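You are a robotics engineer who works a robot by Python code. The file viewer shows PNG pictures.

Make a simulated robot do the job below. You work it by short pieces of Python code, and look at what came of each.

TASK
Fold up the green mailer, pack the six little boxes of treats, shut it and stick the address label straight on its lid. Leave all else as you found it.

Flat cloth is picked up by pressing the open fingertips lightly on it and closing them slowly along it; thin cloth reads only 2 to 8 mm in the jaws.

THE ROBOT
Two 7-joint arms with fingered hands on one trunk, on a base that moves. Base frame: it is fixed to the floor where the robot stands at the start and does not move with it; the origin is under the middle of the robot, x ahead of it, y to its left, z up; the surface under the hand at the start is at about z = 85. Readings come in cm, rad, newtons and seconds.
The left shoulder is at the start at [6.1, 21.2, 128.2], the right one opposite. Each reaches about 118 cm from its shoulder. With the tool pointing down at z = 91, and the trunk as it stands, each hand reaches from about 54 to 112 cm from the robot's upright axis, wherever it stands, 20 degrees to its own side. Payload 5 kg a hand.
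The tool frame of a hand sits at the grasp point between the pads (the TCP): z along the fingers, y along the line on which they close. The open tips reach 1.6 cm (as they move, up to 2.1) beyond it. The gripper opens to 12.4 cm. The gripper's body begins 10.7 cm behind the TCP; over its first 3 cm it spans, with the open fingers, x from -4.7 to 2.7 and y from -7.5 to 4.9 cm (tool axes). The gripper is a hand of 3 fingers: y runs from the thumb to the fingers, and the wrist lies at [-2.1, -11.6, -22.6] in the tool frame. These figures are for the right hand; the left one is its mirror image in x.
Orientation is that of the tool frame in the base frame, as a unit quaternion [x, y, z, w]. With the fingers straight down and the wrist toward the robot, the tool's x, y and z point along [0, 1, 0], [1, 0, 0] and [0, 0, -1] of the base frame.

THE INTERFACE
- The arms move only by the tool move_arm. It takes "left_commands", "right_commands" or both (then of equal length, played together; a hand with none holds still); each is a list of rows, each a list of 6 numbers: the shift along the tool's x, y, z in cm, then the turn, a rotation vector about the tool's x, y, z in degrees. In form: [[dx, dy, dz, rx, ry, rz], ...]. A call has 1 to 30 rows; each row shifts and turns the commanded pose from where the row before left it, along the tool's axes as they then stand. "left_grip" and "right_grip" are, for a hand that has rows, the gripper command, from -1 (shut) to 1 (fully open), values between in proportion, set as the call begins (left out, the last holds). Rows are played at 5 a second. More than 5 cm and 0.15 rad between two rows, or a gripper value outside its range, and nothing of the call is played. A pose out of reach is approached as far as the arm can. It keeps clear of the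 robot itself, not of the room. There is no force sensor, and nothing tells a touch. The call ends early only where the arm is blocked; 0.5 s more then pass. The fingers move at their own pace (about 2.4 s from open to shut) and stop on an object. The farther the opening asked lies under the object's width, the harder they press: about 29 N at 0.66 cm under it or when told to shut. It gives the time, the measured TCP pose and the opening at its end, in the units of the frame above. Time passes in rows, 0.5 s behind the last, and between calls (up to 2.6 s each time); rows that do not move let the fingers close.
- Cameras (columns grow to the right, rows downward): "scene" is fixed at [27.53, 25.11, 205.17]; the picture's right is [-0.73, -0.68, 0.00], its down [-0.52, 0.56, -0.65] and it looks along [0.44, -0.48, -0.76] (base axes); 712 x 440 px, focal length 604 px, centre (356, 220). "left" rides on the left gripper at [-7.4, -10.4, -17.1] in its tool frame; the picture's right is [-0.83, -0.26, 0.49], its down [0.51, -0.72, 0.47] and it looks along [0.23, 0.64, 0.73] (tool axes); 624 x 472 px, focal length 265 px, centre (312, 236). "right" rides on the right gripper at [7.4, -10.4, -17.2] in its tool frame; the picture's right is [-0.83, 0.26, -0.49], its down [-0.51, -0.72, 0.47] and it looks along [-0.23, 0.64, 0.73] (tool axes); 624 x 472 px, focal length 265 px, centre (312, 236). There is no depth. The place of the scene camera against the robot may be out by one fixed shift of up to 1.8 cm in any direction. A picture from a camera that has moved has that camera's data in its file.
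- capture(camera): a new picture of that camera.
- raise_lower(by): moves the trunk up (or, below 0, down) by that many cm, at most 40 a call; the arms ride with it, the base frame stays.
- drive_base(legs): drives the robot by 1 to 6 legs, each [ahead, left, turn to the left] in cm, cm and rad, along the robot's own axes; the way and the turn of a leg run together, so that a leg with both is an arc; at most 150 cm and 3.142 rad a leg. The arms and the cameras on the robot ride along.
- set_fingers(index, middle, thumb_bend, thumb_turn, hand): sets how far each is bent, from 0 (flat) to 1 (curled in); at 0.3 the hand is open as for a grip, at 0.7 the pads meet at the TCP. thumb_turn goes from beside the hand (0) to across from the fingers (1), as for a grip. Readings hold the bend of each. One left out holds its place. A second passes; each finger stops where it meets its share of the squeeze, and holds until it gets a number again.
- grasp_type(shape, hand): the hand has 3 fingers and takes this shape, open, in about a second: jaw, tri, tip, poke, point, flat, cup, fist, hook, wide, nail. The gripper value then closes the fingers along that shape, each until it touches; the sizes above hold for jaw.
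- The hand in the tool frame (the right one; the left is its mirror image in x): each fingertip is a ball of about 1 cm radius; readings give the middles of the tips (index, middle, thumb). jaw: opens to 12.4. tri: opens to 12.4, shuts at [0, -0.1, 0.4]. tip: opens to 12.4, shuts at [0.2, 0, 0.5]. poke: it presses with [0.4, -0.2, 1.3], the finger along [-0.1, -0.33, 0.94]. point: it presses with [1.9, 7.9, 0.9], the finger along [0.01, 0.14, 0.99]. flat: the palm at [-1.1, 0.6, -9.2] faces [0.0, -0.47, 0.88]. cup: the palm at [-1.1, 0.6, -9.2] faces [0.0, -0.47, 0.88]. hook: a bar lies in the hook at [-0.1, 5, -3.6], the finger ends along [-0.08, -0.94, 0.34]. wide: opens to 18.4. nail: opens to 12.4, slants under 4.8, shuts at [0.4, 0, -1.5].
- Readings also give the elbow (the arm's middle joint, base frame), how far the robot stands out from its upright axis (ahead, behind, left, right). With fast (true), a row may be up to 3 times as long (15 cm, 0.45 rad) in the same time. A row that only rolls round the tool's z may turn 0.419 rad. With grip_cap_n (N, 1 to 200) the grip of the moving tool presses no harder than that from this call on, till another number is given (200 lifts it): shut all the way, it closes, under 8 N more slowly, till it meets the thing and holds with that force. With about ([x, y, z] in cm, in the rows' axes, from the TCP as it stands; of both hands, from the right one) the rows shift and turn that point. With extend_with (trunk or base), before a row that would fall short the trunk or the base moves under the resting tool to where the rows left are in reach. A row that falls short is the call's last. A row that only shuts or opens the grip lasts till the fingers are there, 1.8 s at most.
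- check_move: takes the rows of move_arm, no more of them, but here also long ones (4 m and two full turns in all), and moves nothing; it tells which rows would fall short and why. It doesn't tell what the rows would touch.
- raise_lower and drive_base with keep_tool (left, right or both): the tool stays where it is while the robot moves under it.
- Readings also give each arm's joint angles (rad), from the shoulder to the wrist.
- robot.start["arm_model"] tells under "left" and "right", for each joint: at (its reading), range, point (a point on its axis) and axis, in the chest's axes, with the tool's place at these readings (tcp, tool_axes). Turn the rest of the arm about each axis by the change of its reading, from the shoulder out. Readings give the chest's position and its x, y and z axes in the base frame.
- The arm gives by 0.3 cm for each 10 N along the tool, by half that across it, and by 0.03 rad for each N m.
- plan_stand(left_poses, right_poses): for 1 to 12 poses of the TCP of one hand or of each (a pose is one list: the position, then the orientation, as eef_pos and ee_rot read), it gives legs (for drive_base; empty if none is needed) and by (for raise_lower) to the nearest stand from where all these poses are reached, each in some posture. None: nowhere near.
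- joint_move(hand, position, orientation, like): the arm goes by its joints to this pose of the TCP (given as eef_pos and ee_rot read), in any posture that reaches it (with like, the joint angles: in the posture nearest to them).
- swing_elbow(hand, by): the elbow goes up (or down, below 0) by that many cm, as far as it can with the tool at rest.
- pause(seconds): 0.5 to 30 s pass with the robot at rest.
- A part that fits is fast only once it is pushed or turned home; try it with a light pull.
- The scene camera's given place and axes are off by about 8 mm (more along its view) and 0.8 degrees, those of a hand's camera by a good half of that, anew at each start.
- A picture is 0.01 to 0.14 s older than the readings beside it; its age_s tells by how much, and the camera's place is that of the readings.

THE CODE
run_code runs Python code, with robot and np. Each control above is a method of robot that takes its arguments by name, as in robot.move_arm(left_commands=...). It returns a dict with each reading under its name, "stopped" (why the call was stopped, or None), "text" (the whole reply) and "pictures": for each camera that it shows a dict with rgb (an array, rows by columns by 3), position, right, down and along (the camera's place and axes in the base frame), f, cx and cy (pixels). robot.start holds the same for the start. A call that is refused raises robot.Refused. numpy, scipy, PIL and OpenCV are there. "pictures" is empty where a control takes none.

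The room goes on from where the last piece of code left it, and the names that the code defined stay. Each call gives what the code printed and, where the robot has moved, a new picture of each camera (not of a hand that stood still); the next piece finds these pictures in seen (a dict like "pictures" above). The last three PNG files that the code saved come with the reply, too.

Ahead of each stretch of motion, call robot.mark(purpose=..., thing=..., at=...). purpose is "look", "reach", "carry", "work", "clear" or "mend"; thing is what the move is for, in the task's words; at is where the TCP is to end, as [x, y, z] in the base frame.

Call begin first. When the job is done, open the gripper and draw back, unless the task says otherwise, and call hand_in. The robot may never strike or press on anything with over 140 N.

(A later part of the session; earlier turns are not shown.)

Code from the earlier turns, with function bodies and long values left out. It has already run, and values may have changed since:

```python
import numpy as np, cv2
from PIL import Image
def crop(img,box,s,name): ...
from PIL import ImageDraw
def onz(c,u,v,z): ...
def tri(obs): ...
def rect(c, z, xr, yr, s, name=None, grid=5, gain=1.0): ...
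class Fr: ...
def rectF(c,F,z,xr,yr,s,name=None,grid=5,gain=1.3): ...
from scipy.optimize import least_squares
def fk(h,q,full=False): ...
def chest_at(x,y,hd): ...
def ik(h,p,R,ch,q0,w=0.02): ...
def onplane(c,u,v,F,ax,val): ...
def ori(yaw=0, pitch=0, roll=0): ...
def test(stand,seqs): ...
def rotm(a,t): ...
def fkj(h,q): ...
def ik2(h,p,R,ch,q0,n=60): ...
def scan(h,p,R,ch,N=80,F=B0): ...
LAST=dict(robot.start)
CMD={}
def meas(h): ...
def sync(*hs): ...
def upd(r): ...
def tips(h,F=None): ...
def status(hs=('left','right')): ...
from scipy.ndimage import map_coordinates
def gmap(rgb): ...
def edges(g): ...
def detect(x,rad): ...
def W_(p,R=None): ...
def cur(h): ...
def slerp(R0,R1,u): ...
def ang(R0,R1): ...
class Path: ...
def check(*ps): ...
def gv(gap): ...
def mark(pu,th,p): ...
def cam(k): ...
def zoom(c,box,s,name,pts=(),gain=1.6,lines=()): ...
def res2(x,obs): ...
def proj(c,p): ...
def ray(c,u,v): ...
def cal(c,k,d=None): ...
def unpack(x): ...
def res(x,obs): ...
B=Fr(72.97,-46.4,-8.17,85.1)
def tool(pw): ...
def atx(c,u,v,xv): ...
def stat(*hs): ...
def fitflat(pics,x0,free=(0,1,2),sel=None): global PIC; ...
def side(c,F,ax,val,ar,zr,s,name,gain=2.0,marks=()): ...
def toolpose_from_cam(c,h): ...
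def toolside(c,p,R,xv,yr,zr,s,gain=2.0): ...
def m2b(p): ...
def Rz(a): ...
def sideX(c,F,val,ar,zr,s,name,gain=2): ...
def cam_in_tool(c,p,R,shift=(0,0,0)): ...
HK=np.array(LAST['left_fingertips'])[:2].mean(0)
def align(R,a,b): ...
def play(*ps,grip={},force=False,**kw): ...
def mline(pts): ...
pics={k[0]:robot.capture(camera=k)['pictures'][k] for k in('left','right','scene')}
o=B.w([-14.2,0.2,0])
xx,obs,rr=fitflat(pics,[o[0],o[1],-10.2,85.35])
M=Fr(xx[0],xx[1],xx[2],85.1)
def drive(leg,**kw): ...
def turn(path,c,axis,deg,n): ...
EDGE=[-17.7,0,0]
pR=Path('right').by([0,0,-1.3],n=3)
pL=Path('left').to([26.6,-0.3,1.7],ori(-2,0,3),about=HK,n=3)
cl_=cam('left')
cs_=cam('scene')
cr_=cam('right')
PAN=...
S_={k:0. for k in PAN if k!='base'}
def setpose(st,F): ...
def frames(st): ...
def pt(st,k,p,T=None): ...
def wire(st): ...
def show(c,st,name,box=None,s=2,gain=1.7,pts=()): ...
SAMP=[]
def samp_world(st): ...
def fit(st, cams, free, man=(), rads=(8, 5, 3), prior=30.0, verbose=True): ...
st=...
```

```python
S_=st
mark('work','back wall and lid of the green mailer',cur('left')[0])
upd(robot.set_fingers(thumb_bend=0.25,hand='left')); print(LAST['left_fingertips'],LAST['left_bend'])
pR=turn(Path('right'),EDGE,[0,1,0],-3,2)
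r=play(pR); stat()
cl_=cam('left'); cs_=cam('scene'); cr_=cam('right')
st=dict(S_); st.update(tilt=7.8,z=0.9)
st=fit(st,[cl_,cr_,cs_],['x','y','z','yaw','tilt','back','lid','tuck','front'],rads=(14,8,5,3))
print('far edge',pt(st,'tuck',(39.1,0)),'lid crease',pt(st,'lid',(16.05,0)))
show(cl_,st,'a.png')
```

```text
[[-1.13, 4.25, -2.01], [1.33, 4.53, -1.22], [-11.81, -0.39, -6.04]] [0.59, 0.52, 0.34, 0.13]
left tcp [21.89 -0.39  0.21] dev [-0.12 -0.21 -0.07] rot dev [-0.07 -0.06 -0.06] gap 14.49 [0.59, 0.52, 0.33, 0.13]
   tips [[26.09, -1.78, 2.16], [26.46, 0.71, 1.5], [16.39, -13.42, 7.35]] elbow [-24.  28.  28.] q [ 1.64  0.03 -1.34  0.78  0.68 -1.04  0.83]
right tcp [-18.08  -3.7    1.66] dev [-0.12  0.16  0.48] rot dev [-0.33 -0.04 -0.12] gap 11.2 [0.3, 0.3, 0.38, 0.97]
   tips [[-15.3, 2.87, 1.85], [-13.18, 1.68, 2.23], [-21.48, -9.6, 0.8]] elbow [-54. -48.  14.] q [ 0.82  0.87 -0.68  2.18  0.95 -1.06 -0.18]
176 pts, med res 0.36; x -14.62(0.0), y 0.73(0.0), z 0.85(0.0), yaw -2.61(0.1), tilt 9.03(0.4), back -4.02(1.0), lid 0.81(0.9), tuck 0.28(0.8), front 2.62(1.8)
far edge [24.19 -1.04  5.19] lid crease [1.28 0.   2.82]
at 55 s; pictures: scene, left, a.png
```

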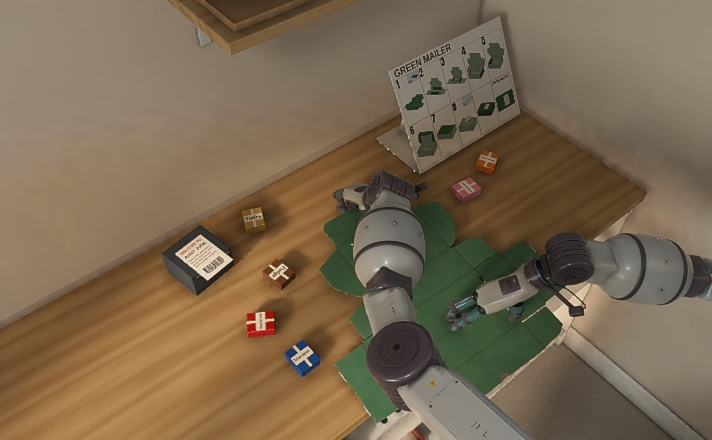

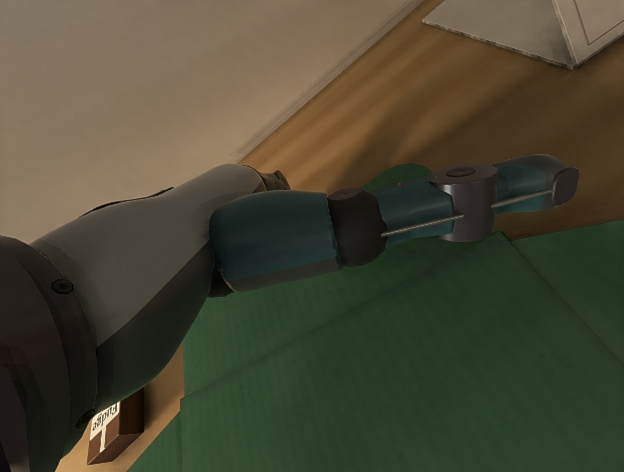

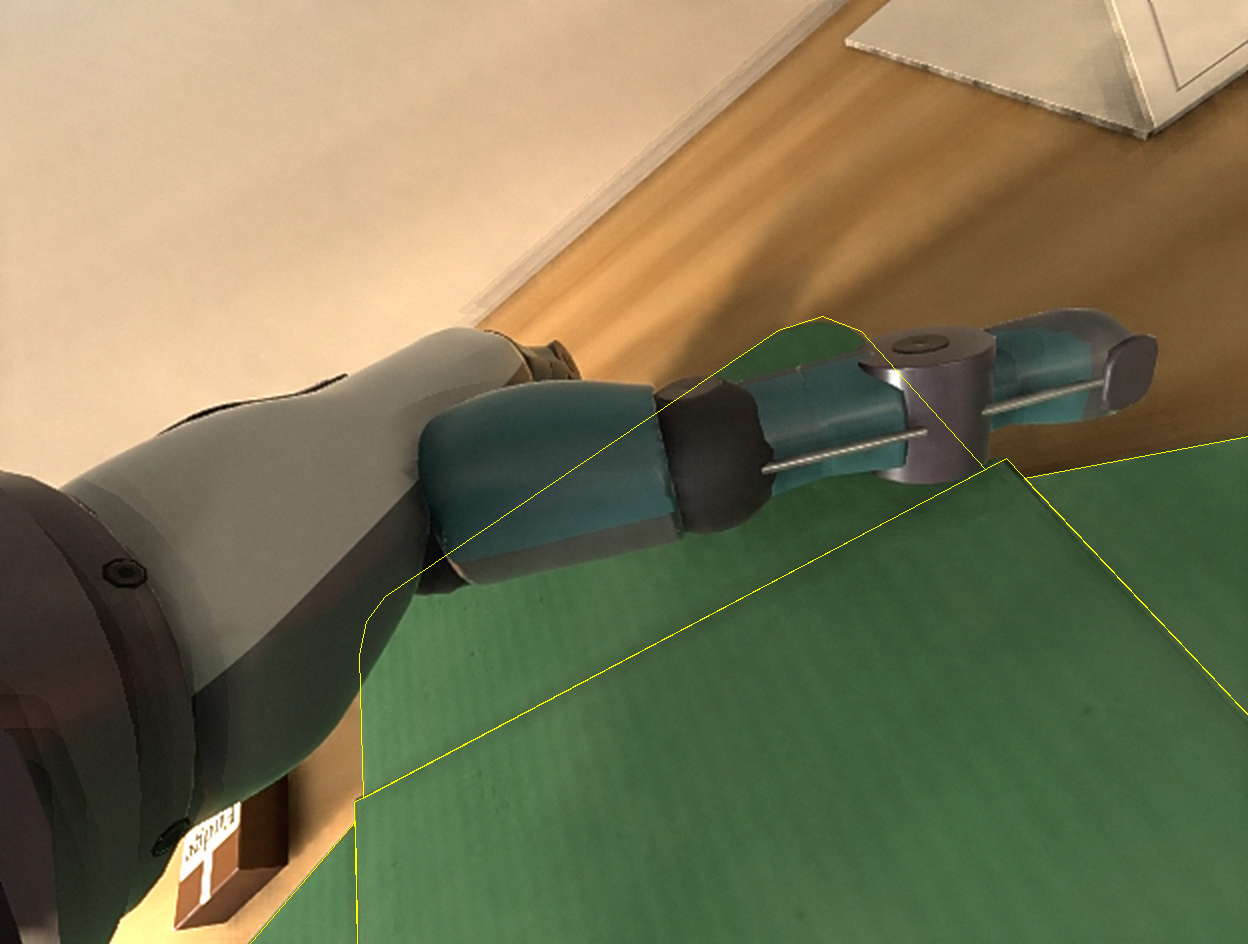

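```python
S_=st; HK=np.array(LAST['left_fingertips'])[:2].mean(0)
flat=dict(S_); flat.update(tilt=0,z=0.1,x=-14.55,back=0,lid=0,tuck=0,front=0)
def onpanel(st,k,xy,off,**a):
    s=dict(st); s.update(a); return pt(s,k,[xy[0],xy[1],-off])
pL=Path('left').to([21.7,-0.8,2.2],about=HK,n=3)
for a in list(np.arange(9,22,4))+list(np.linspace(28,70,7)):
    pL.to(onpanel(flat,'tuck',(36.4,0),1.1,back=a),ori(-2.5,15*a/70,3),about=HK,n=1)
pR=Path('right').wait(4); turn(pR,EDGE,[0,1,0],10.5,3); pR.by([0,0,-0.15],n=1)
mark('work','back wall and lid of the green mailer',pL.P[-1][0])
r=play(pL,pR); stat()
cl_=cam('left'); cs_=cam('scene'); cr_=cam('right')
st=dict(flat); st.update(back=64,lid=6,tuck=2)
st=fit(st,[cl_,cr_,cs_],['x','y','z','yaw','tilt','back','lid','tuck','front'],rads=(14,8,5,3))
show(cl_,st,'a.png'); show(cr_,st,'b.png'); show(cs_,st,'c.png',(300,150,600,440),4)
```

```text
left tcp [ 0.33 -0.   23.49] dev [-0.12 -0.02 -0.08] rot dev [-0.28 -0.09  0.08] gap 14.6 [0.58, 0.52, 0.33, 0.13]
   tips [[3.98, -1.36, 26.41], [4.42, 1.1, 25.91], [-6.92, -12.9, 29.13]] elbow [-25.  45.  33.] q [ 1.74  0.38 -1.32  1.87  0.5  -1.62  1.27]
right tcp [-17.59  -3.49   1.54] dev [0.15 0.37 0.48] rot dev [ 0.69 -0.93 -0.11] gap 11.89 [0.3, 0.3, 0.33, 0.97]
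   tips [[-14.82, 3.08, 1.38], [-12.58, 2.01, 1.21], [-21.19, -9.68, 1.15]] elbow [-52. -47.  15.] q [ 0.89  0.84 -0.69  2.1   1.11 -1.16 -0.18]
175 pts, med res 0.34; x -15.40(0.0), y 0.65(0.0), z 0.18(0.0), yaw -2.60(0.1), tilt -0.20(0.3), back 58.88(0.5), lid 13.75(0.6), tuck 2.89(1.0), front 4.18(1.3)
at 59 s; pictures: scene, right, left, a.png, b.png, c.png
```

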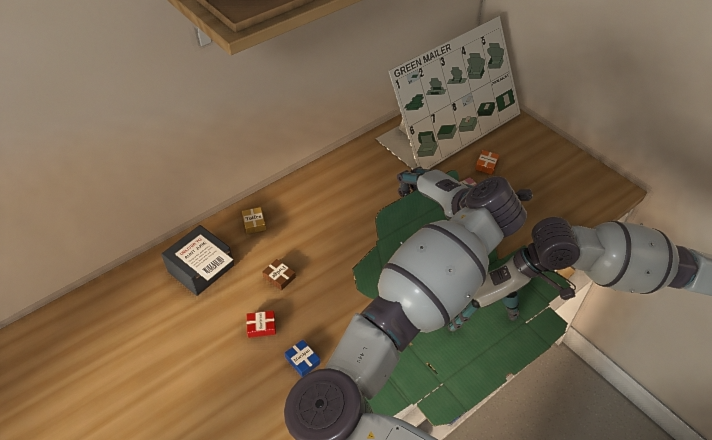

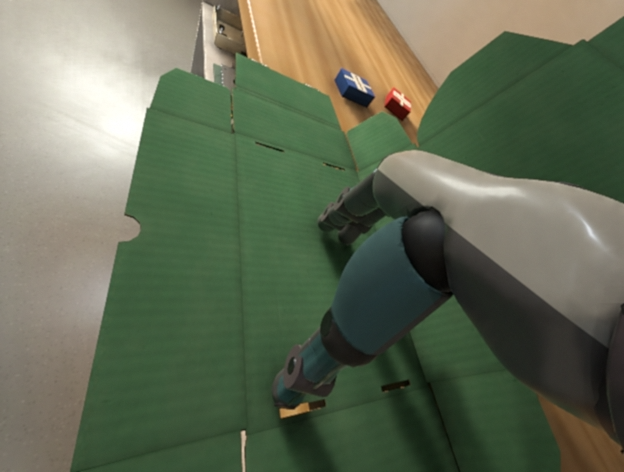

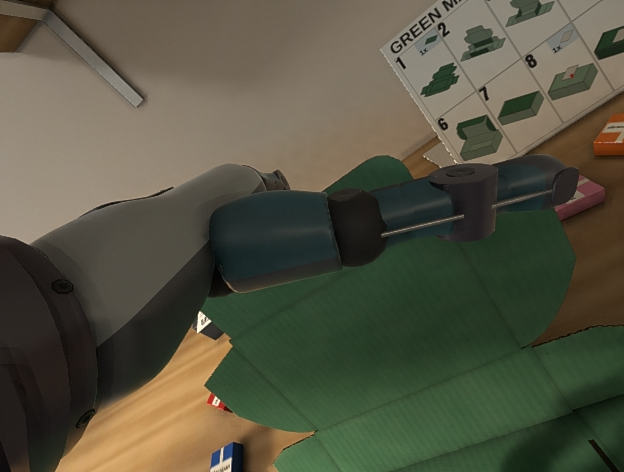

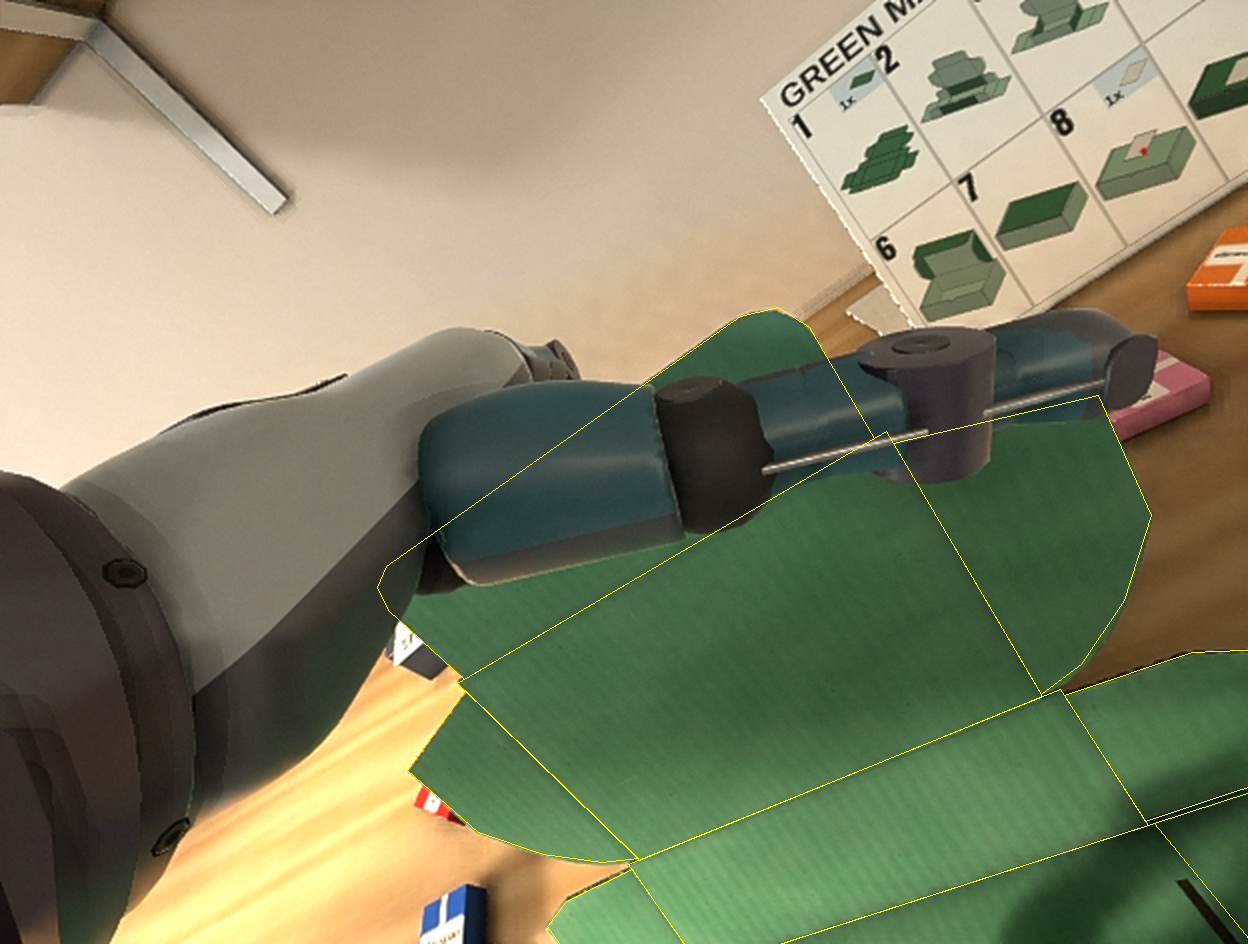

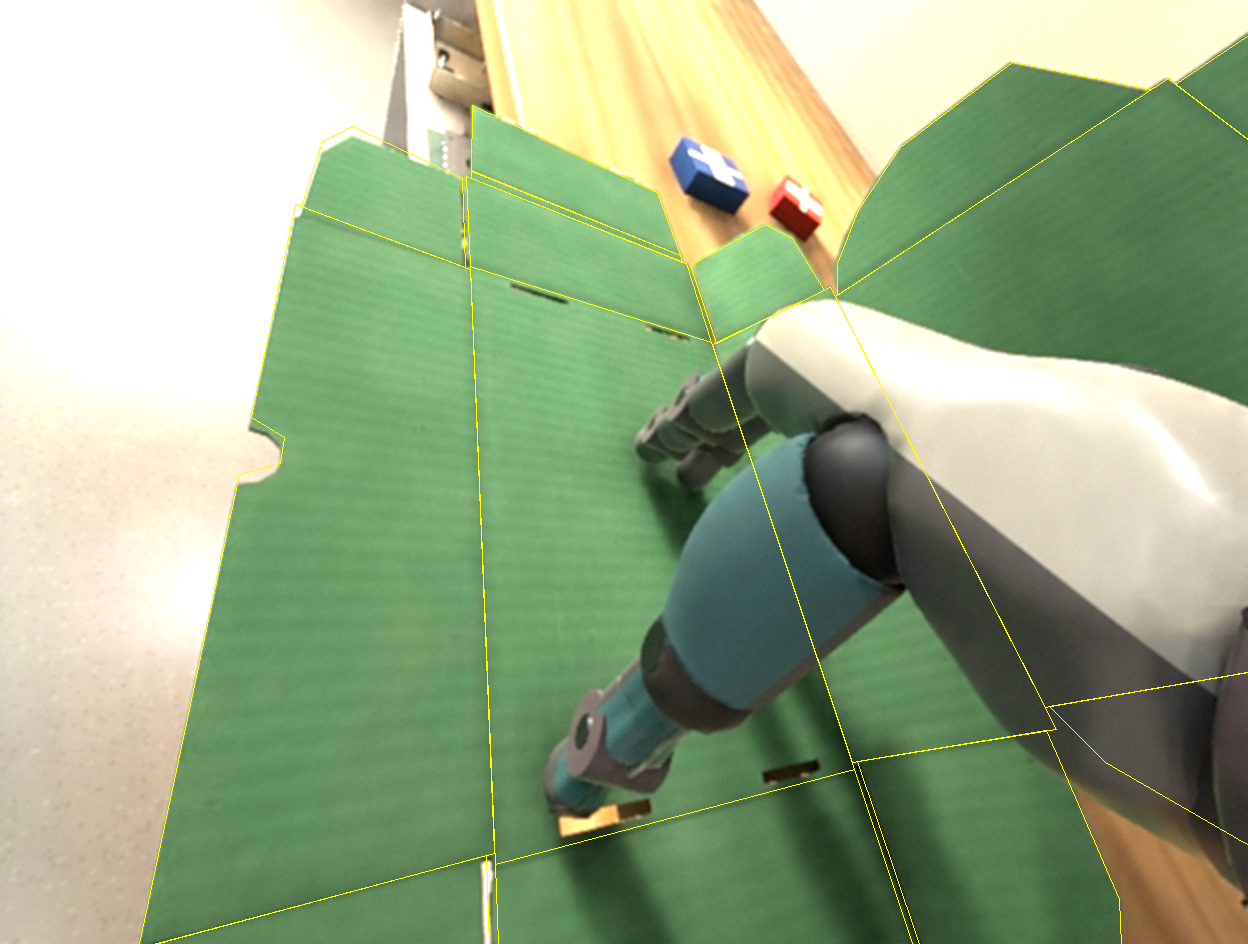

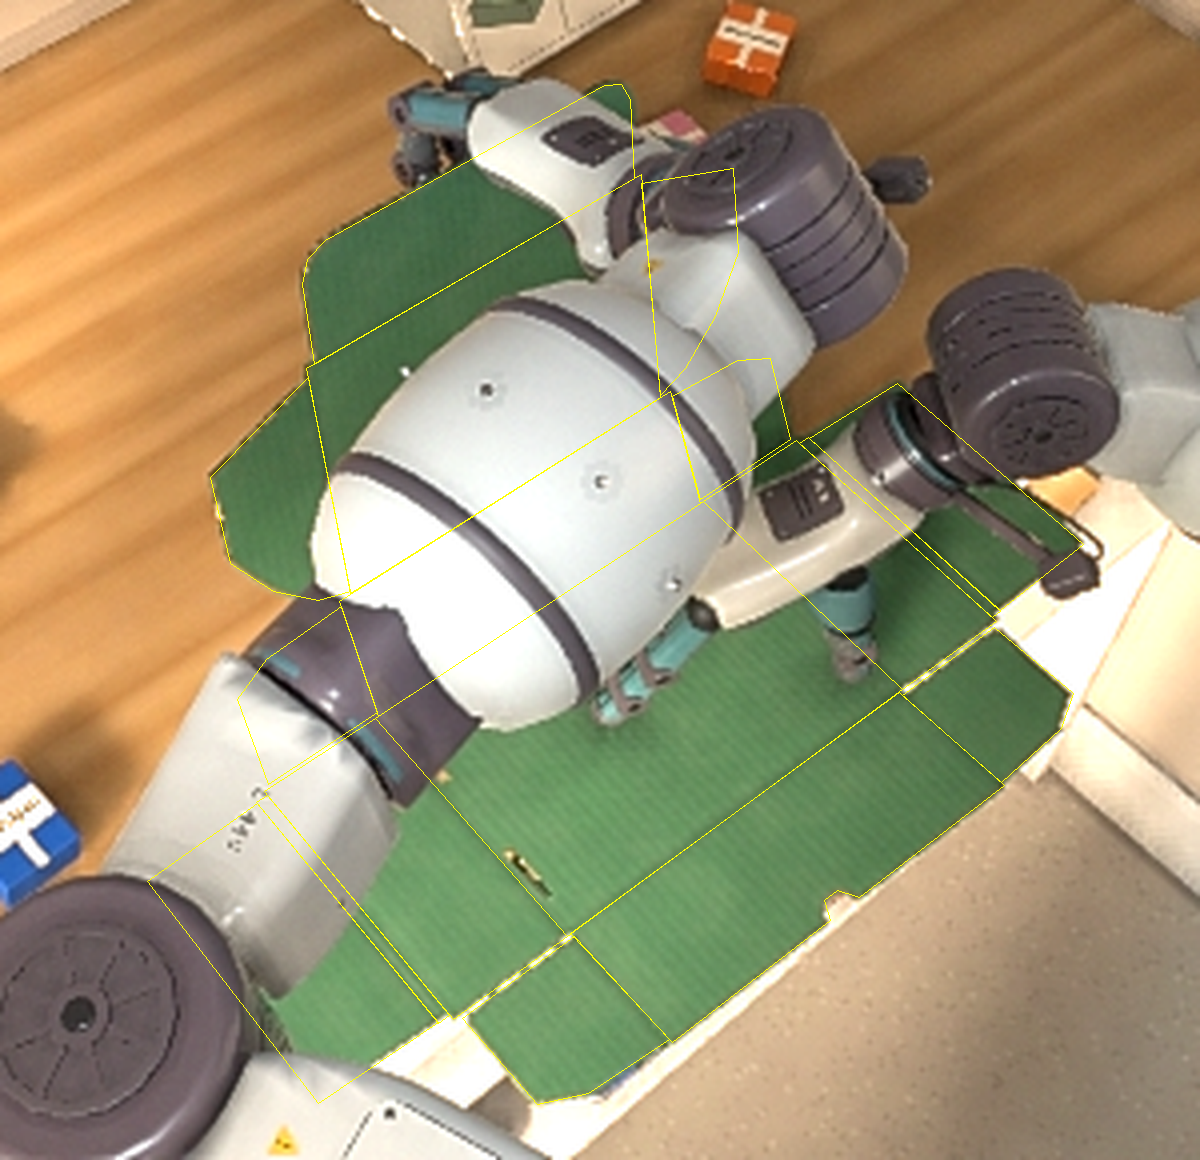

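```python
S_=st
def seg(a,b,r0,r1,n,tag): return [(np.array(a)*(1-u)+np.array(b)*u,r0*(1-u)+r1*u,tag) for u in np.linspace(0,1,n)]
def finger(mcp,tip,L):
    mcp=np.array(mcp); tip=np.array(tip); d=np.linalg.norm(tip[1:]-mcp[1:]); bs=np.radians(np.linspace(0,110,221))
    v=L[0]+L[1]*np.exp(-1j*bs)+L[2]*np.exp(-1.9j*bs); i=np.argmin(np.abs(np.abs(v)-d)); b=bs[i]
    a=np.arctan2(tip[1]-mcp[1],tip[2]-mcp[2])-np.angle(v[i])
    p1=mcp+[0,L[0]*np.sin(a),L[0]*np.cos(a)]; p2=p1+[0,L[1]*np.sin(a-b),L[1]*np.cos(a-b)]
    p1[0]=(mcp[0]+tip[0])/2; p2[0]=.25*mcp[0]+.75*tip[0]; return p1,p2
def handmodel(h,ft=None,turnv=None):
    ft=np.array(LAST[h+'_fingertips'] if ft is None else ft,float).copy(); sx=-1 if h=='left' else 1; ft[:,0]*=sx
    turnv=LAST[h+'_bend'][3] if turnv is None else turnv
    S=[]
    for i,(m,L,nm) in enumerate((((1.3,3.9,-9.6),(5.6,3.0,2.1),'index'),((-1.8,3.7,-10.2),(6.1,3.25,2.2),'middle'))):
        p1,p2=finger(m,ft[i],L); S+=seg(m,p1,1.2,1.1,5,nm+'1')+seg(p1,p2,1.1,1.0,3,nm+'2')+seg(p2,ft[i],1.0,1.0,3,nm+'3')[:-1]+[(ft[i],1.0,nm+'T')]
    tb=np.array([0.,-3.3,-11.3]); t=ft[2]
    if turnv>0.7:
        m=np.array([0,-5.1,-6.8]); d=t-m; D=min(np.linalg.norm(d),7.24); u=d/np.linalg.norm(d); a=(4.3**2-2.95**2+D*D)/(2*D); w=np.array([0,-u[2],u[1]])
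        ip=m+a*u+np.sqrt(max(0,4.3**2-a*a))*w
    else: m=tb+(t-tb)*.4; ip=tb+(t-tb)*.76
    S+=seg(tb,m,2.0,1.6,4,'thumb1')+seg(m,ip,1.3,1.15,4,'thumb2')+seg(ip,t,1.15,1.05,3,'thumb3')[:-1]+[(t,1.05,'thumbT')]
    for xx_ in (0.6,-2.2): S+=seg((xx_,-5.5,-15.5),(xx_,2.2,-10.7),2.3,2.1,6,'palm')
    S+=[(np.array([-2.1,-7.5,-17.5]),3.6,'flange'),(np.array([-2.1,-11.6,-22.6]),6.2,'wrist'),(np.array([8.,-11,-18.3]),2.3,'cam')]+seg((1,-8,-17.5),(7,-10.6,-18.3),1,1,4,'cam')
    C=np.array([s[0] for s in S]); C[:,0]*=sx
    return C,np.array([s[1] for s in S]),[s[2] for s in S]
def polydist(Q,poly):
    poly=np.array(poly); a=poly; b=np.roll(poly,-1,0); d=b-a; q=Q[:,None,:2]-a
    t=np.clip((q*d).sum(-1)/(d*d).sum(-1),0,1); e=np.linalg.norm(q-t[...,None]*d,axis=-1).min(1)
    y=Q[:,1:2]; cr=((a[:,1]>y)!=(b[:,1]>y))&(Q[:,0:1]<d[:,0]*(y-a[:,1])/(d[:,1]+1e-12)+a[:,0])
    e[cr.sum(1)%2==1]=0; return np.hypot(e,Q[:,2])
def clear(hm,pose,st,lim=1.5,skip=()):
    C,r,tag=hm; Q=C@pose[1].T+pose[0]; T=frames(st); out=[]
    for k in PAN:
        if k in skip: continue
        d=polydist((Q-T[k][1])@T[k][0],PAN[k][3])-r-0.08
        for tg in sorted(set(tag)):
            m=min(d[i] for i in range(len(d)) if tag[i]==tg)
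            if m<lim: out.append((round(float(m),1),k,tg))
    return ' '.join('%s/%s %.1f'%(k,t,m) for m,k,t in sorted(out)[:8])
def hands_gap(hl,pl,hr,pr):
    A=hl[0]@pl[1].T+pl[0]; Bq=hr[0]@pr[1].T+pr[0]; d=np.linalg.norm(A[:,None]-Bq[None],axis=-1)-hl[1][:,None]-hr[1][None]
    i,j=np.unravel_index(d.argmin(),d.shape); return round(float(d[i,j]),1),hl[2][i],hr[2][j]
def mpose(h): p,R=meas(h); return B.l(p),B.R.T@R
HL=handmodel('left'); HR=handmodel('right')
print(clear(HL,mpose('left'),S_),'|',clear(HR,mpose('right'),S_))
def drawhand(c,hm,pose,name,box=None,s=2):
    box=box or (0,0,c['rgb'].shape[1],c['rgb'].shape[0]); zoom(c,box,s,name); im=Image.open(name); d=ImageDraw.Draw(im)
    for q,r in zip(B.w(hm[0]@pose[1].T+pose[0]),hm[1]):
        u=(proj(c,q)-box[:2])*s; rr=r*c['f']/((q-c['position'])@c['along'])*s; d.ellipse([u[0]-rr,u[1]-rr,u[0]+rr,u[1]+rr],outline=(255,0,0))
    im.save(name)
drawhand(cs_,HR,mpose('right'),'a.png',(430,200,600,340),7)
tr=tips('right')
for lean in(0,10,15,20):
    pR=turn(Path('right',mpose('right')),tr[0],tr[0]-tr[2],-lean,1)
    s2=dict(S_); s2.update(back=108,lid=15,tuck=3); print(lean,clear(HR,pR.P[-1],s2,3,skip=('base','sideR','front','earFR')))
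```

```text
tuck/indexT 0.1 tuck/middleT 0.6 tuck/index3 0.9 tuck/middle3 1.2 tuck/index2 1.4 tuck/middle2 1.4 | base/thumbT -0.2 base/middleT -0.0 base/indexT 0.1 base/middle3 1.1 base/index3 1.2 base/thumb3 1.2 sideR/thumbT 1.2
0 flapR/flange -1.9 lid/flange -1.7 tuck/wrist -1.3 tuck/flange -1.0 flapR/wrist -0.7 lid/palm -0.7 lid/wrist -0.5 flapR/palm -0.1
10 tuck/wrist -1.4 lid/flange 0.4 tuck/flange 0.4 flapR/flange 0.5 lid/palm 0.6 lid/wrist 1.1 flapR/wrist 1.5 lid/middle1 1.5
15 tuck/wrist -0.5 lid/palm 1.4 lid/flange 1.7 tuck/flange 1.7 flapR/flange 2.0 lid/middle1 2.2 lid/wrist 2.3 flapR/wrist 2.8
20 tuck/wrist 0.9 lid/palm 2.2 lid/middle1 2.9 tuck/flange 2.9
at 59 s; pictures: a.png
```

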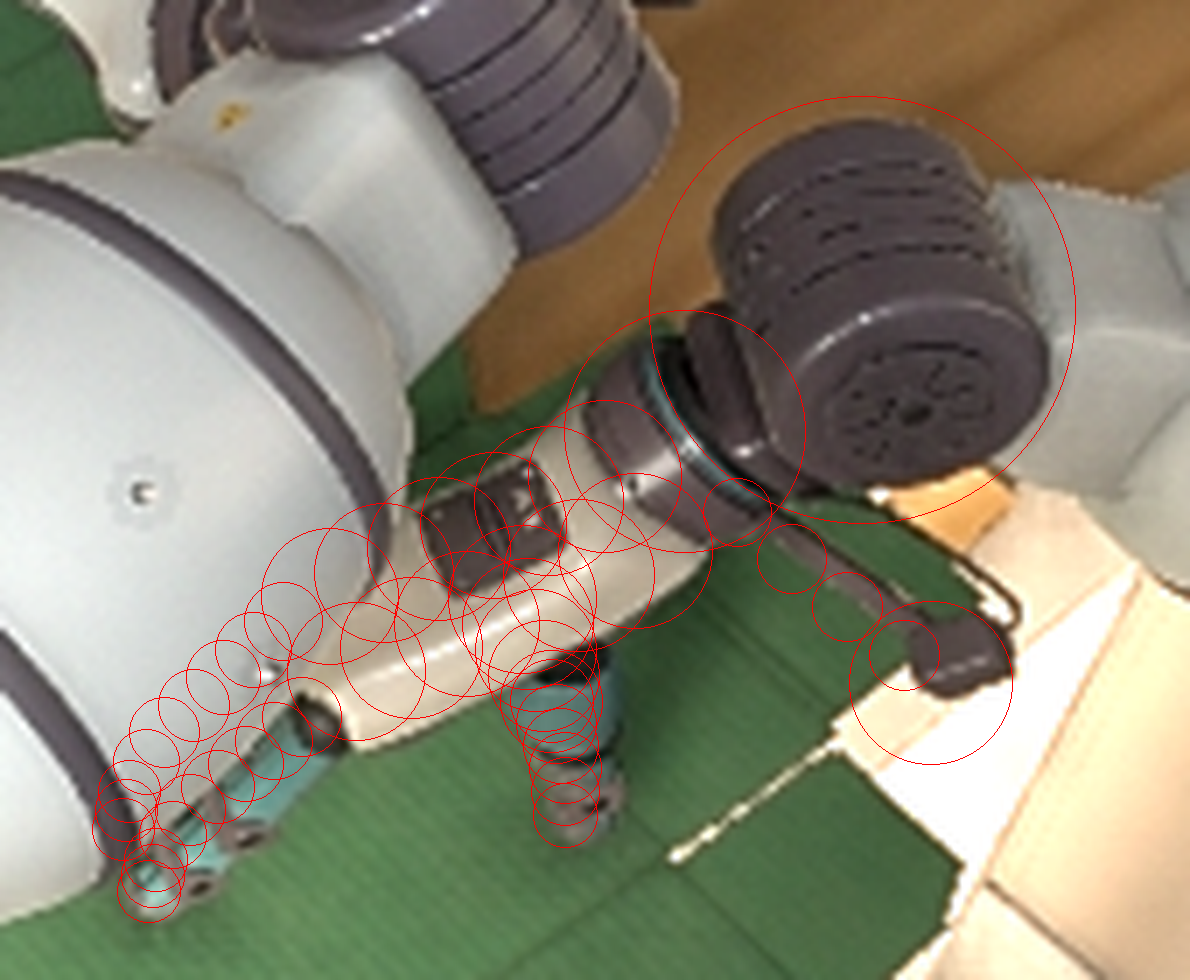

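```python
pc,Rc=cur('right'); ft=np.array(LAST['right_fingertips']); ti,tt_=pc+Rc@ft[0],pc+Rc@ft[2]
pR=Path('right'); turn(pR,ti,ti-tt_,-22,4)
p,R=pR.P[-1]; Q=rotm([np.sin(np.radians(60)),-np.cos(np.radians(60)),0],np.radians(-0.8)); pR.P[-1]=(ti+Q@(p-ti)+[0,0,-0.2],Q@R)
print('tips at end',(ft@pR.P[-1][1].T+pR.P[-1][0]).round(2).tolist())
pL=Path('left')
for u in np.linspace(0,1,11)[1:]:
    a=59+(107-59)*u; s2=dict(S_); s2.update(back=a,lid=14+u,tuck=3,tilt=0)
    pL.to(pt(s2,'tuck',(36.3,0.5+6*min(1,u*1.3),-1.1)),ori(-2.5-12*u,15,3),about=HK,n=1)
    pr=pR.P[min(len(pL),len(pR))]
    print(round(a),hands_gap(HL,pL.P[-1],HR,pr),clear(HR,pr,s2,1.5,skip=('base','sideR','front','earFR')),'|',clear(HL,pL.P[-1],s2,0.8))
check(pL,pR);
```

```text
tips at end [[-14.98, 2.72, 0.58], [-12.83, 1.7, 1.32], [-21.33, -10.06, 0.8]]
64 (7.8, 'thumbT', 'wrist')  | tuck/indexT -0.2 tuck/middleT 0.3 tuck/index3 0.7
69 (7.6, 'thumbT', 'wrist')  | tuck/indexT -0.2 tuck/middleT 0.3 tuck/index3 0.7
73 (7.5, 'thumbT', 'wrist')  | tuck/indexT -0.2 tuck/middleT 0.3 tuck/index3 0.7
78 (7.2, 'thumbT', 'wrist')  | tuck/indexT -0.2 tuck/middleT 0.3 tuck/index3 0.8
83 (5.6, 'thumbT', 'wrist')  | tuck/indexT -0.2 tuck/middleT 0.3 tuck/index3 0.8
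88 (4.4, 'thumbT', 'wrist')  | tuck/indexT -0.2 tuck/middleT 0.3
93 (3.7, 'thumbT', 'wrist')  | tuck/indexT -0.2 tuck/middleT 0.3
97 (3.3, 'thumbT', 'wrist')  | tuck/indexT -0.2 tuck/middleT 0.3
102 (3.1, 'thumbT', 'wrist')  | tuck/indexT -0.2 tuck/middleT 0.3
107 (3.5, 'thumbT', 'wrist')  | tuck/indexT -0.2 tuck/middleT 0.2
10 rows; left hand would fall short: row 10 (row 10: joint 4 at its end (1 is at the shoulder); short by 0.7 cm and 0.0 rad; the last pose is in reach with the trunk moved by 5.0 cm; with extend_with the robot looks for a place from which the rows are in reach)
left fingertips at the last pose, as now bent (base frame): [[54.3, -37.5, 110.7], [55.6, -35.3, 110.2], [40.1, -44.5, 113.4]]
right fingertips at the last pose, as now bent (base frame): [[58.6, -41.4, 85.7], [60.5, -42.8, 86.5], [50.4, -53.2, 86.0]]
at 59 s; pictures: scene
```

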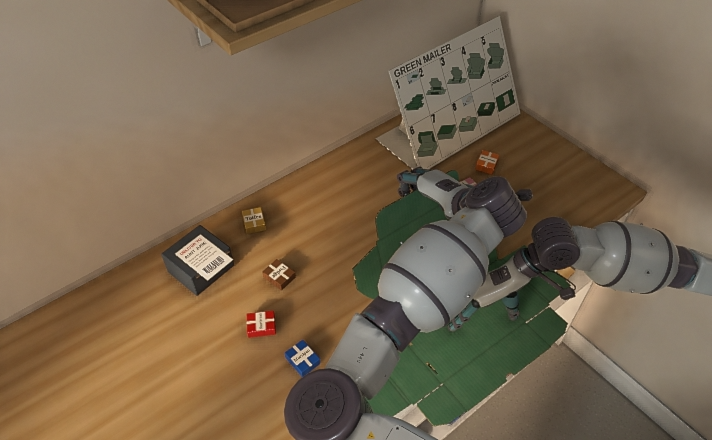

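```python
pR=Path('right'); turn(pR,ti,ti-tt_,-22,4)
for i in range(1,5):
    p,R=pR.P[i]; Q=rotm([np.sin(np.radians(60)),-np.cos(np.radians(60)),0],np.radians(-2.3*i/4)); pR.P[i]=(ti+Q@(p-ti)+[0,0,-0.2*i/4],Q@R)
print('tips at end',(ft@pR.P[-1][1].T+pR.P[-1][0]).round(2).tolist())
pL=Path('left')
for u in np.linspace(0,1,11)[1:]:
    a=59+(107-59)*u; s2=dict(S_); s2.update(back=a,lid=14+u,tuck=3,tilt=0)
    pL.to(pt(s2,'tuck',(36.3,0.5+4.5*min(1,u*1.3),-1.2)),ori(-2.5-17*u,15-11*u,3),about=HK,n=1)
    pr=pR.P[min(len(pL),len(pR))]
    print(round(a),hands_gap(HL,pL.P[-1],HR,pr),clear(HR,pr,s2,1.5,skip=('base','sideR','front','earFR')),'|',clear(HL,pL.P[-1],s2,0.5))
mark('work','back wall and lid of the green mailer',pL.P[-1][0])
r=play(pL,pR); stat()
def look(st,free,rads=(14,8,5,3),ks=('left','right','scene'),man=(),draw=True,sbox=(300,150,600,440)):
    global C_
    C_={k:cam(k) for k in('left','right','scene')}
    st=fit(st,[C_[k] for k in ks],free,rads=rads,man=man)
    if draw: show(C_['left'],st,'a.png'); show(C_['right'],st,'b.png'); show(C_['scene'],st,'c.png',sbox,4)
    return st
st=look(s2,['x','y','z','yaw','tilt','back','lid','tuck','front'])
```

```text
tips at end [[-14.98, 2.72, 0.58], [-12.82, 1.72, 1.32], [-21.33, -10.05, 1.18]]
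64 (7.7, 'thumbT', 'wrist')  | tuck/indexT -0.1 tuck/middleT 0.4
69 (7.4, 'thumbT', 'wrist')  | tuck/indexT -0.1 tuck/middleT 0.4
73 (7.1, 'thumbT', 'wrist')  | tuck/indexT -0.1 tuck/middleT 0.4
78 (6.9, 'thumbT', 'wrist')  | tuck/indexT -0.1 tuck/middleT 0.4
83 (5.4, 'thumbT', 'wrist')  | tuck/indexT -0.1 tuck/middleT 0.4
88 (4.2, 'thumbT', 'wrist')  | tuck/indexT -0.1 tuck/middleT 0.4
93 (3.5, 'thumbT', 'wrist')  | tuck/indexT -0.1 tuck/middleT 0.4
97 (3.3, 'thumbT', 'wrist')  | tuck/indexT -0.1 tuck/middleT 0.4
102 (3.3, 'thumbT', 'wrist')  | tuck/indexT -0.1 tuck/middleT 0.4
107 (3.8, 'thumbT', 'wrist') tuck/wrist 1.0 | tuck/indexT -0.1 tuck/middleT 0.4
left tcp [-23.27   7.22  23.6 ] dev [ 0.02 -0.03  0.04] rot dev [-0.3  -0.48  0.02] gap 14.59 [0.58, 0.52, 0.33, 0.13]
   tips [[-19.75, 4.68, 25.79], [-18.69, 6.94, 25.24], [-32.93, -3.38, 30.34]] elbow [-30.  55.  33.] q [ 1.7   0.61 -1.23  2.44  0.81 -1.74  1.25]
right tcp [-17.87  -3.41   1.71] dev [-0.02  0.36  0.41] rot dev [ 0.94 -0.43  0.46] gap 11.75 [0.3, 0.3, 0.33, 0.97]
   tips [[-14.92, 3.2, 1.06], [-12.88, 2.12, 1.86], [-21.38, -9.84, 1.45]] elbow [-53. -47.  14.] q [ 0.85  0.84 -0.76  2.26  0.66 -1.16 -0.12]
185 pts, med res 0.40; x -15.39(0.0), y 0.78(0.0), z 0.41(0.0), yaw -2.65(0.1), tilt 3.09(0.3), back 112.24(0.5), lid 0.16(0.8), tuck 17.96(1.1), front 0.60(1.7)
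at 64 s; pictures: scene, right, left, a.png, b.png, c.png
```

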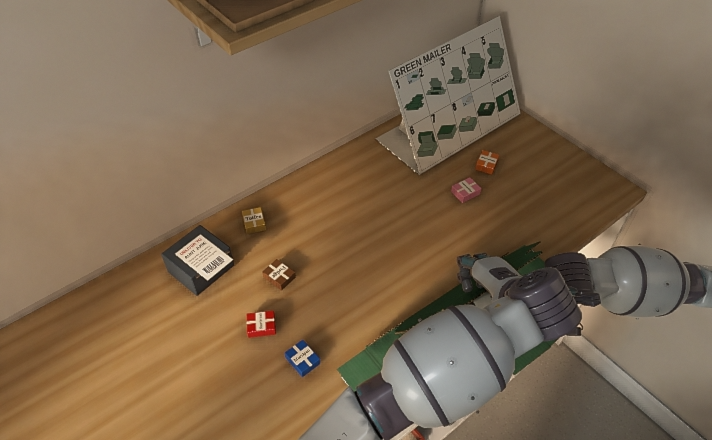

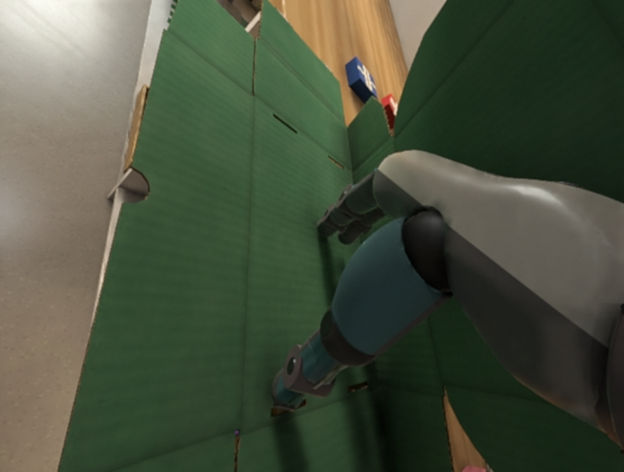

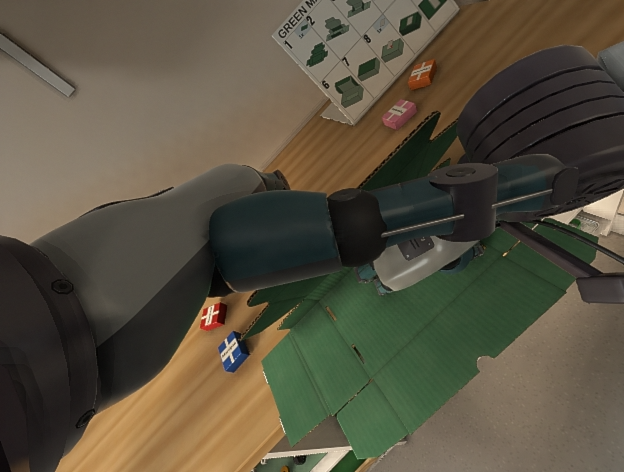

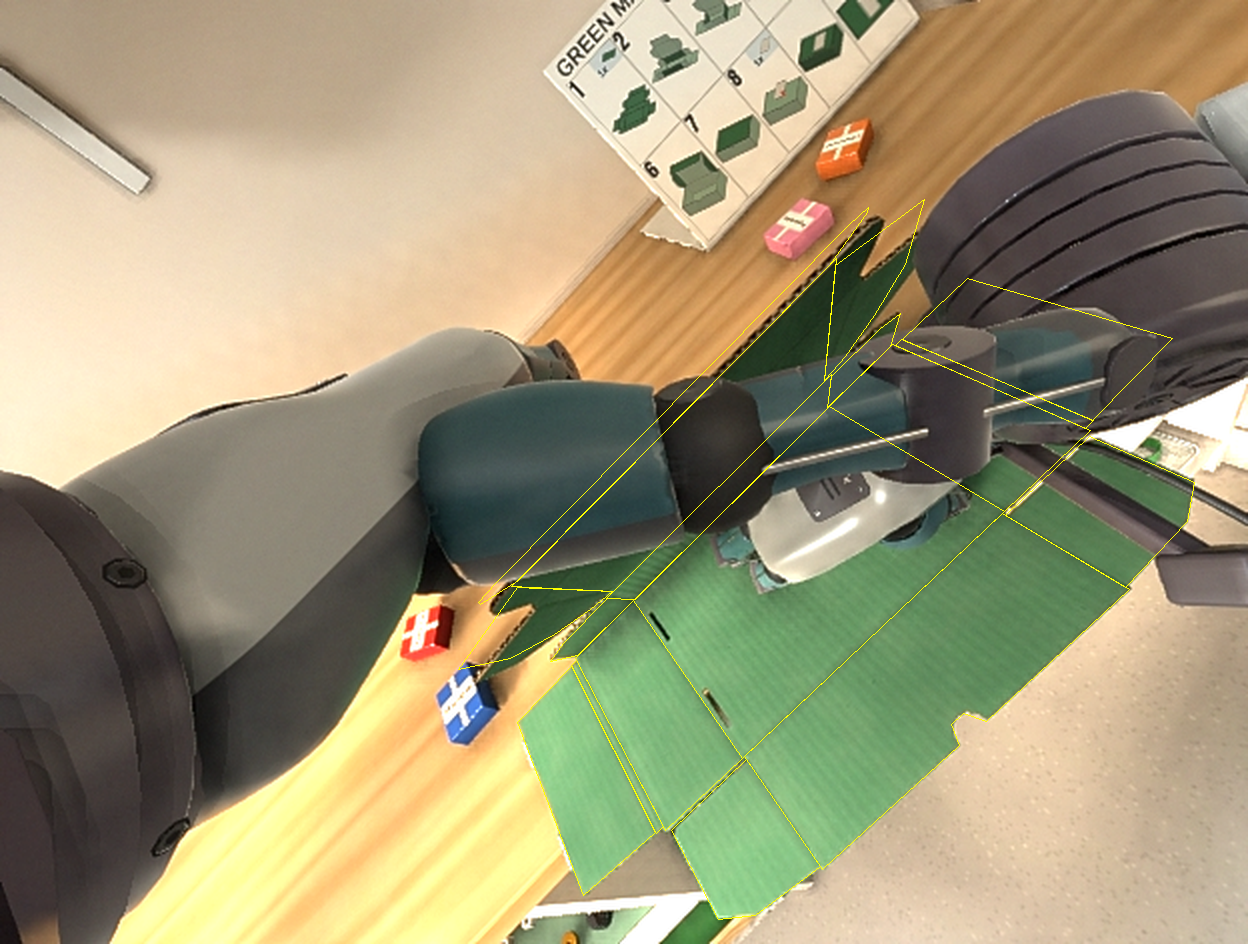

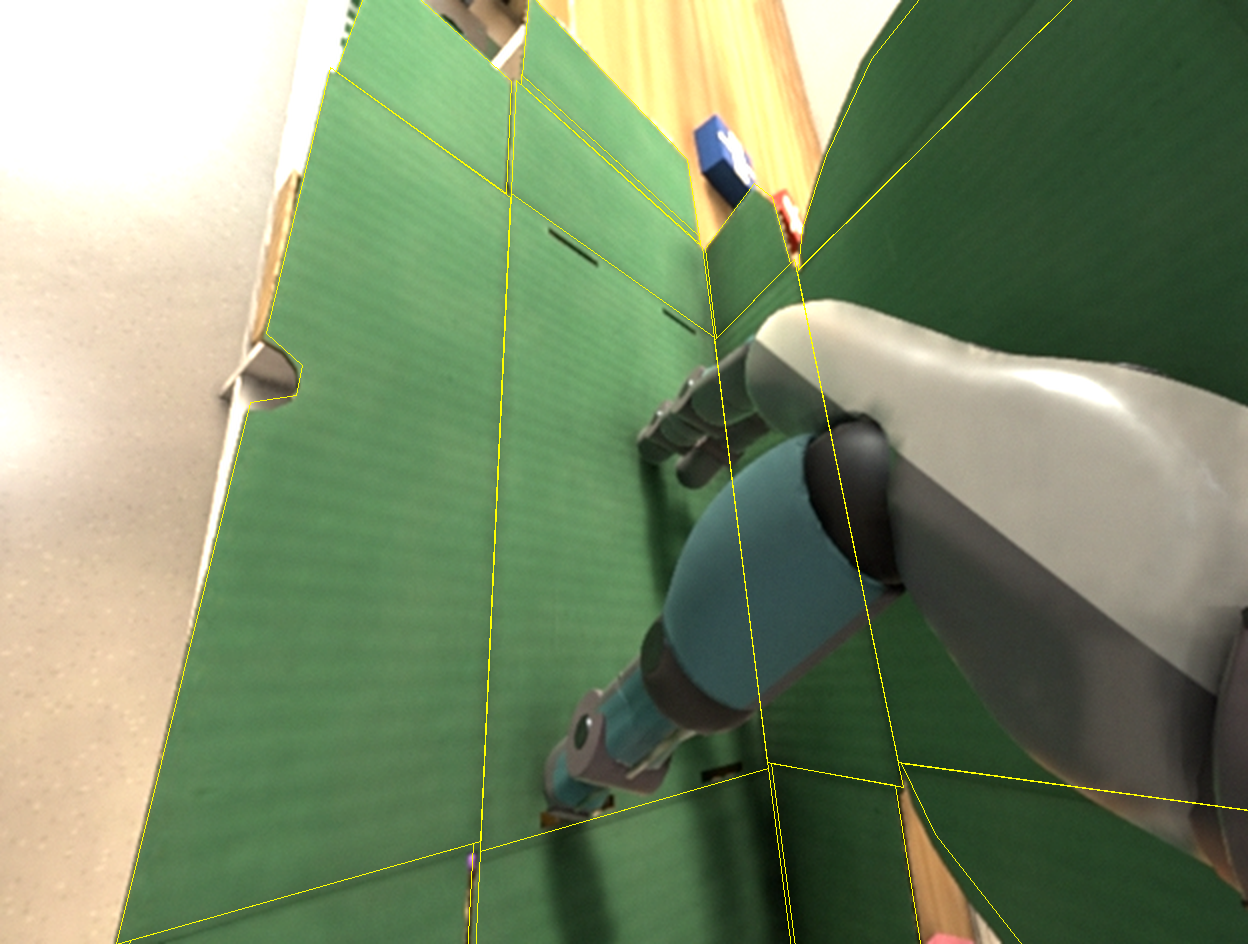

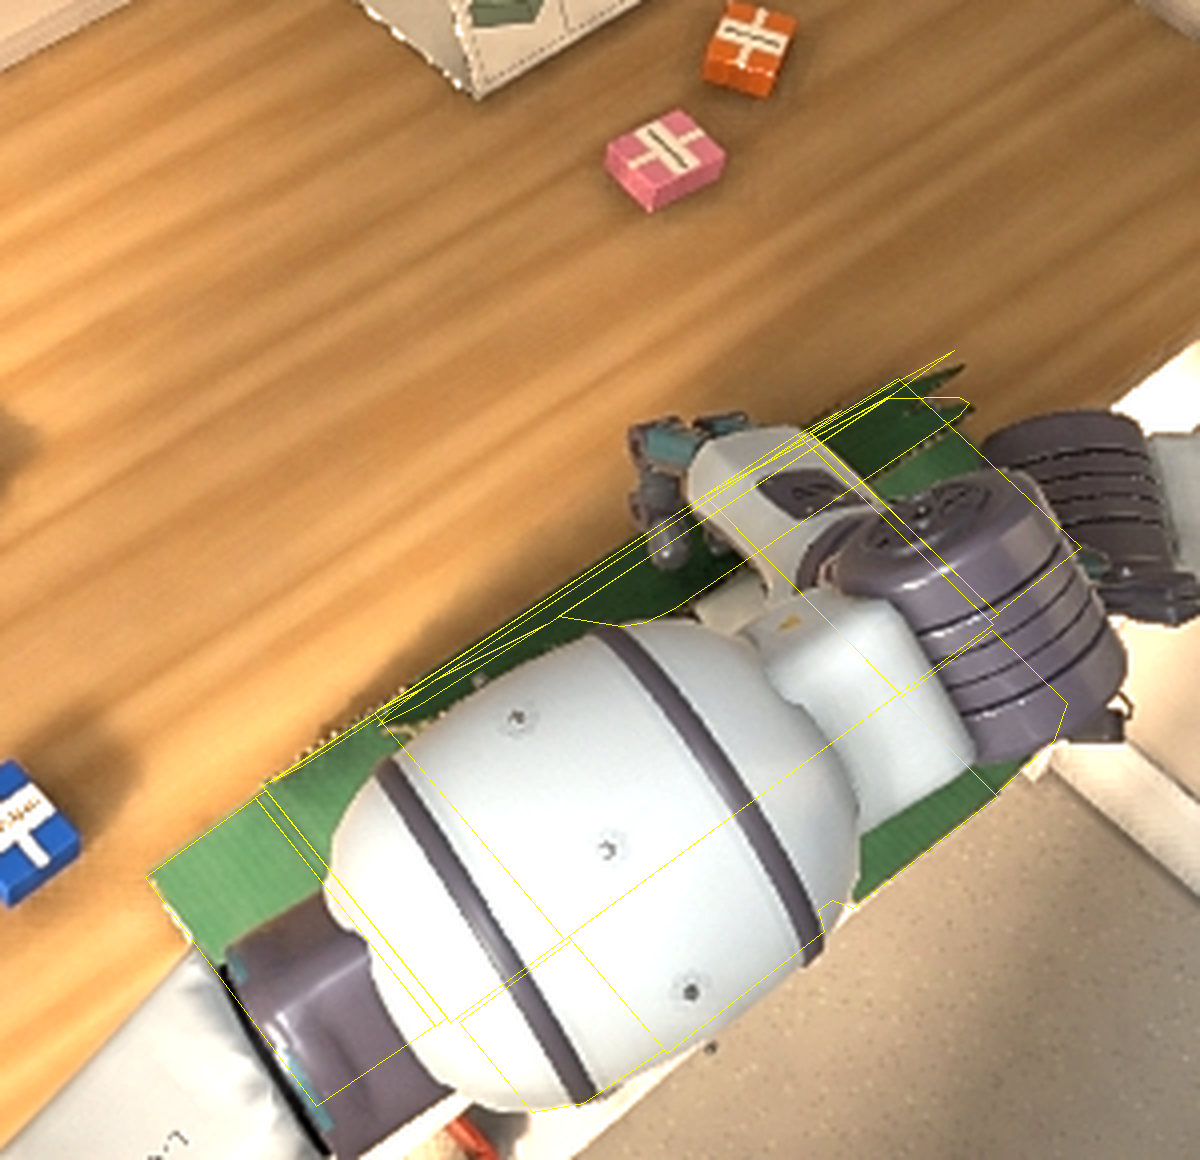

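```python
cl_=C_['left']
st=dict(st); st.update(back=108,lid=10,tuck=3)
st=fit(st,[C_['right'],C_['left']],['x','y','z','yaw','tilt','back','lid','tuck'],man=[(cl_,'lid',(32,-11.7),(432.5,137.5)),(cl_,'lid',(32,11.7),(266.5,304)),(cl_,'flapL',(28.9,18.55),(239,340)),(cl_,'tuck',(38.55,-10.65),(439,110))],rads=(0,5,3))
LOADED=dict(st)
pL=Path('left')
for u in np.linspace(0,1,6)[1:]:
    s2=dict(S_); s2.update(back=107-24*u,lid=15*(1-u),tuck=3*(1-u),tilt=0)
    pL.to(pt(s2,'tuck',(36.3,5,-1.2)),about=HK,n=1)
mark('clear','back wall and lid of the green mailer',pL.P[-1][0])
r=play(pL); stat()
s2.update(back=92,lid=0,tuck=0)
st=look(s2,['x','y','z','yaw','tilt','back','lid','tuck'])
```

```text
141 pts, med res 0.46; x -15.41(0.0), y 0.81(0.0), z 0.25(0.0), yaw -2.82(0.1), tilt 2.16(0.3), back 109.93(0.5), lid 10.14(0.9), tuck 2.25(0.7)
left tcp [-6.49  6.54 25.9 ] dev [-0.05  0.07 -0.16] rot dev [ 0.02  0.22 -0.11] gap 14.52 [0.58, 0.52, 0.33, 0.13]
   tips [[-2.94, 3.99, 28.03], [-1.88, 6.25, 27.48], [-16.08, -4.06, 32.69]] elbow [-29.  52.  35.] q [ 1.74  0.57 -1.19  2.02  0.86 -1.53  0.96]
right tcp [-17.67  -3.36   1.82] dev [0.18 0.42 0.52] rot dev [ 1.41 -0.77  0.09] gap 11.63 [0.35, 0.3, 0.33, 0.97]
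   tips [[-14.99, 2.44, 1.09], [-12.65, 2.14, 2.04], [-21.23, -9.76, 1.49]] elbow [-53. -47.  14.] q [ 0.84  0.84 -0.76  2.26  0.65 -1.15 -0.12]
161 pts, med res 0.54; x -15.48(0.0), y 0.66(0.0), z 0.31(0.0), yaw -2.71(0.1), tilt 0.61(0.2), back 81.38(0.4), lid 19.07(1.1), tuck -23.99(4.0)
at 68 s; pictures: scene, left, a.png, b.png, c.png
```

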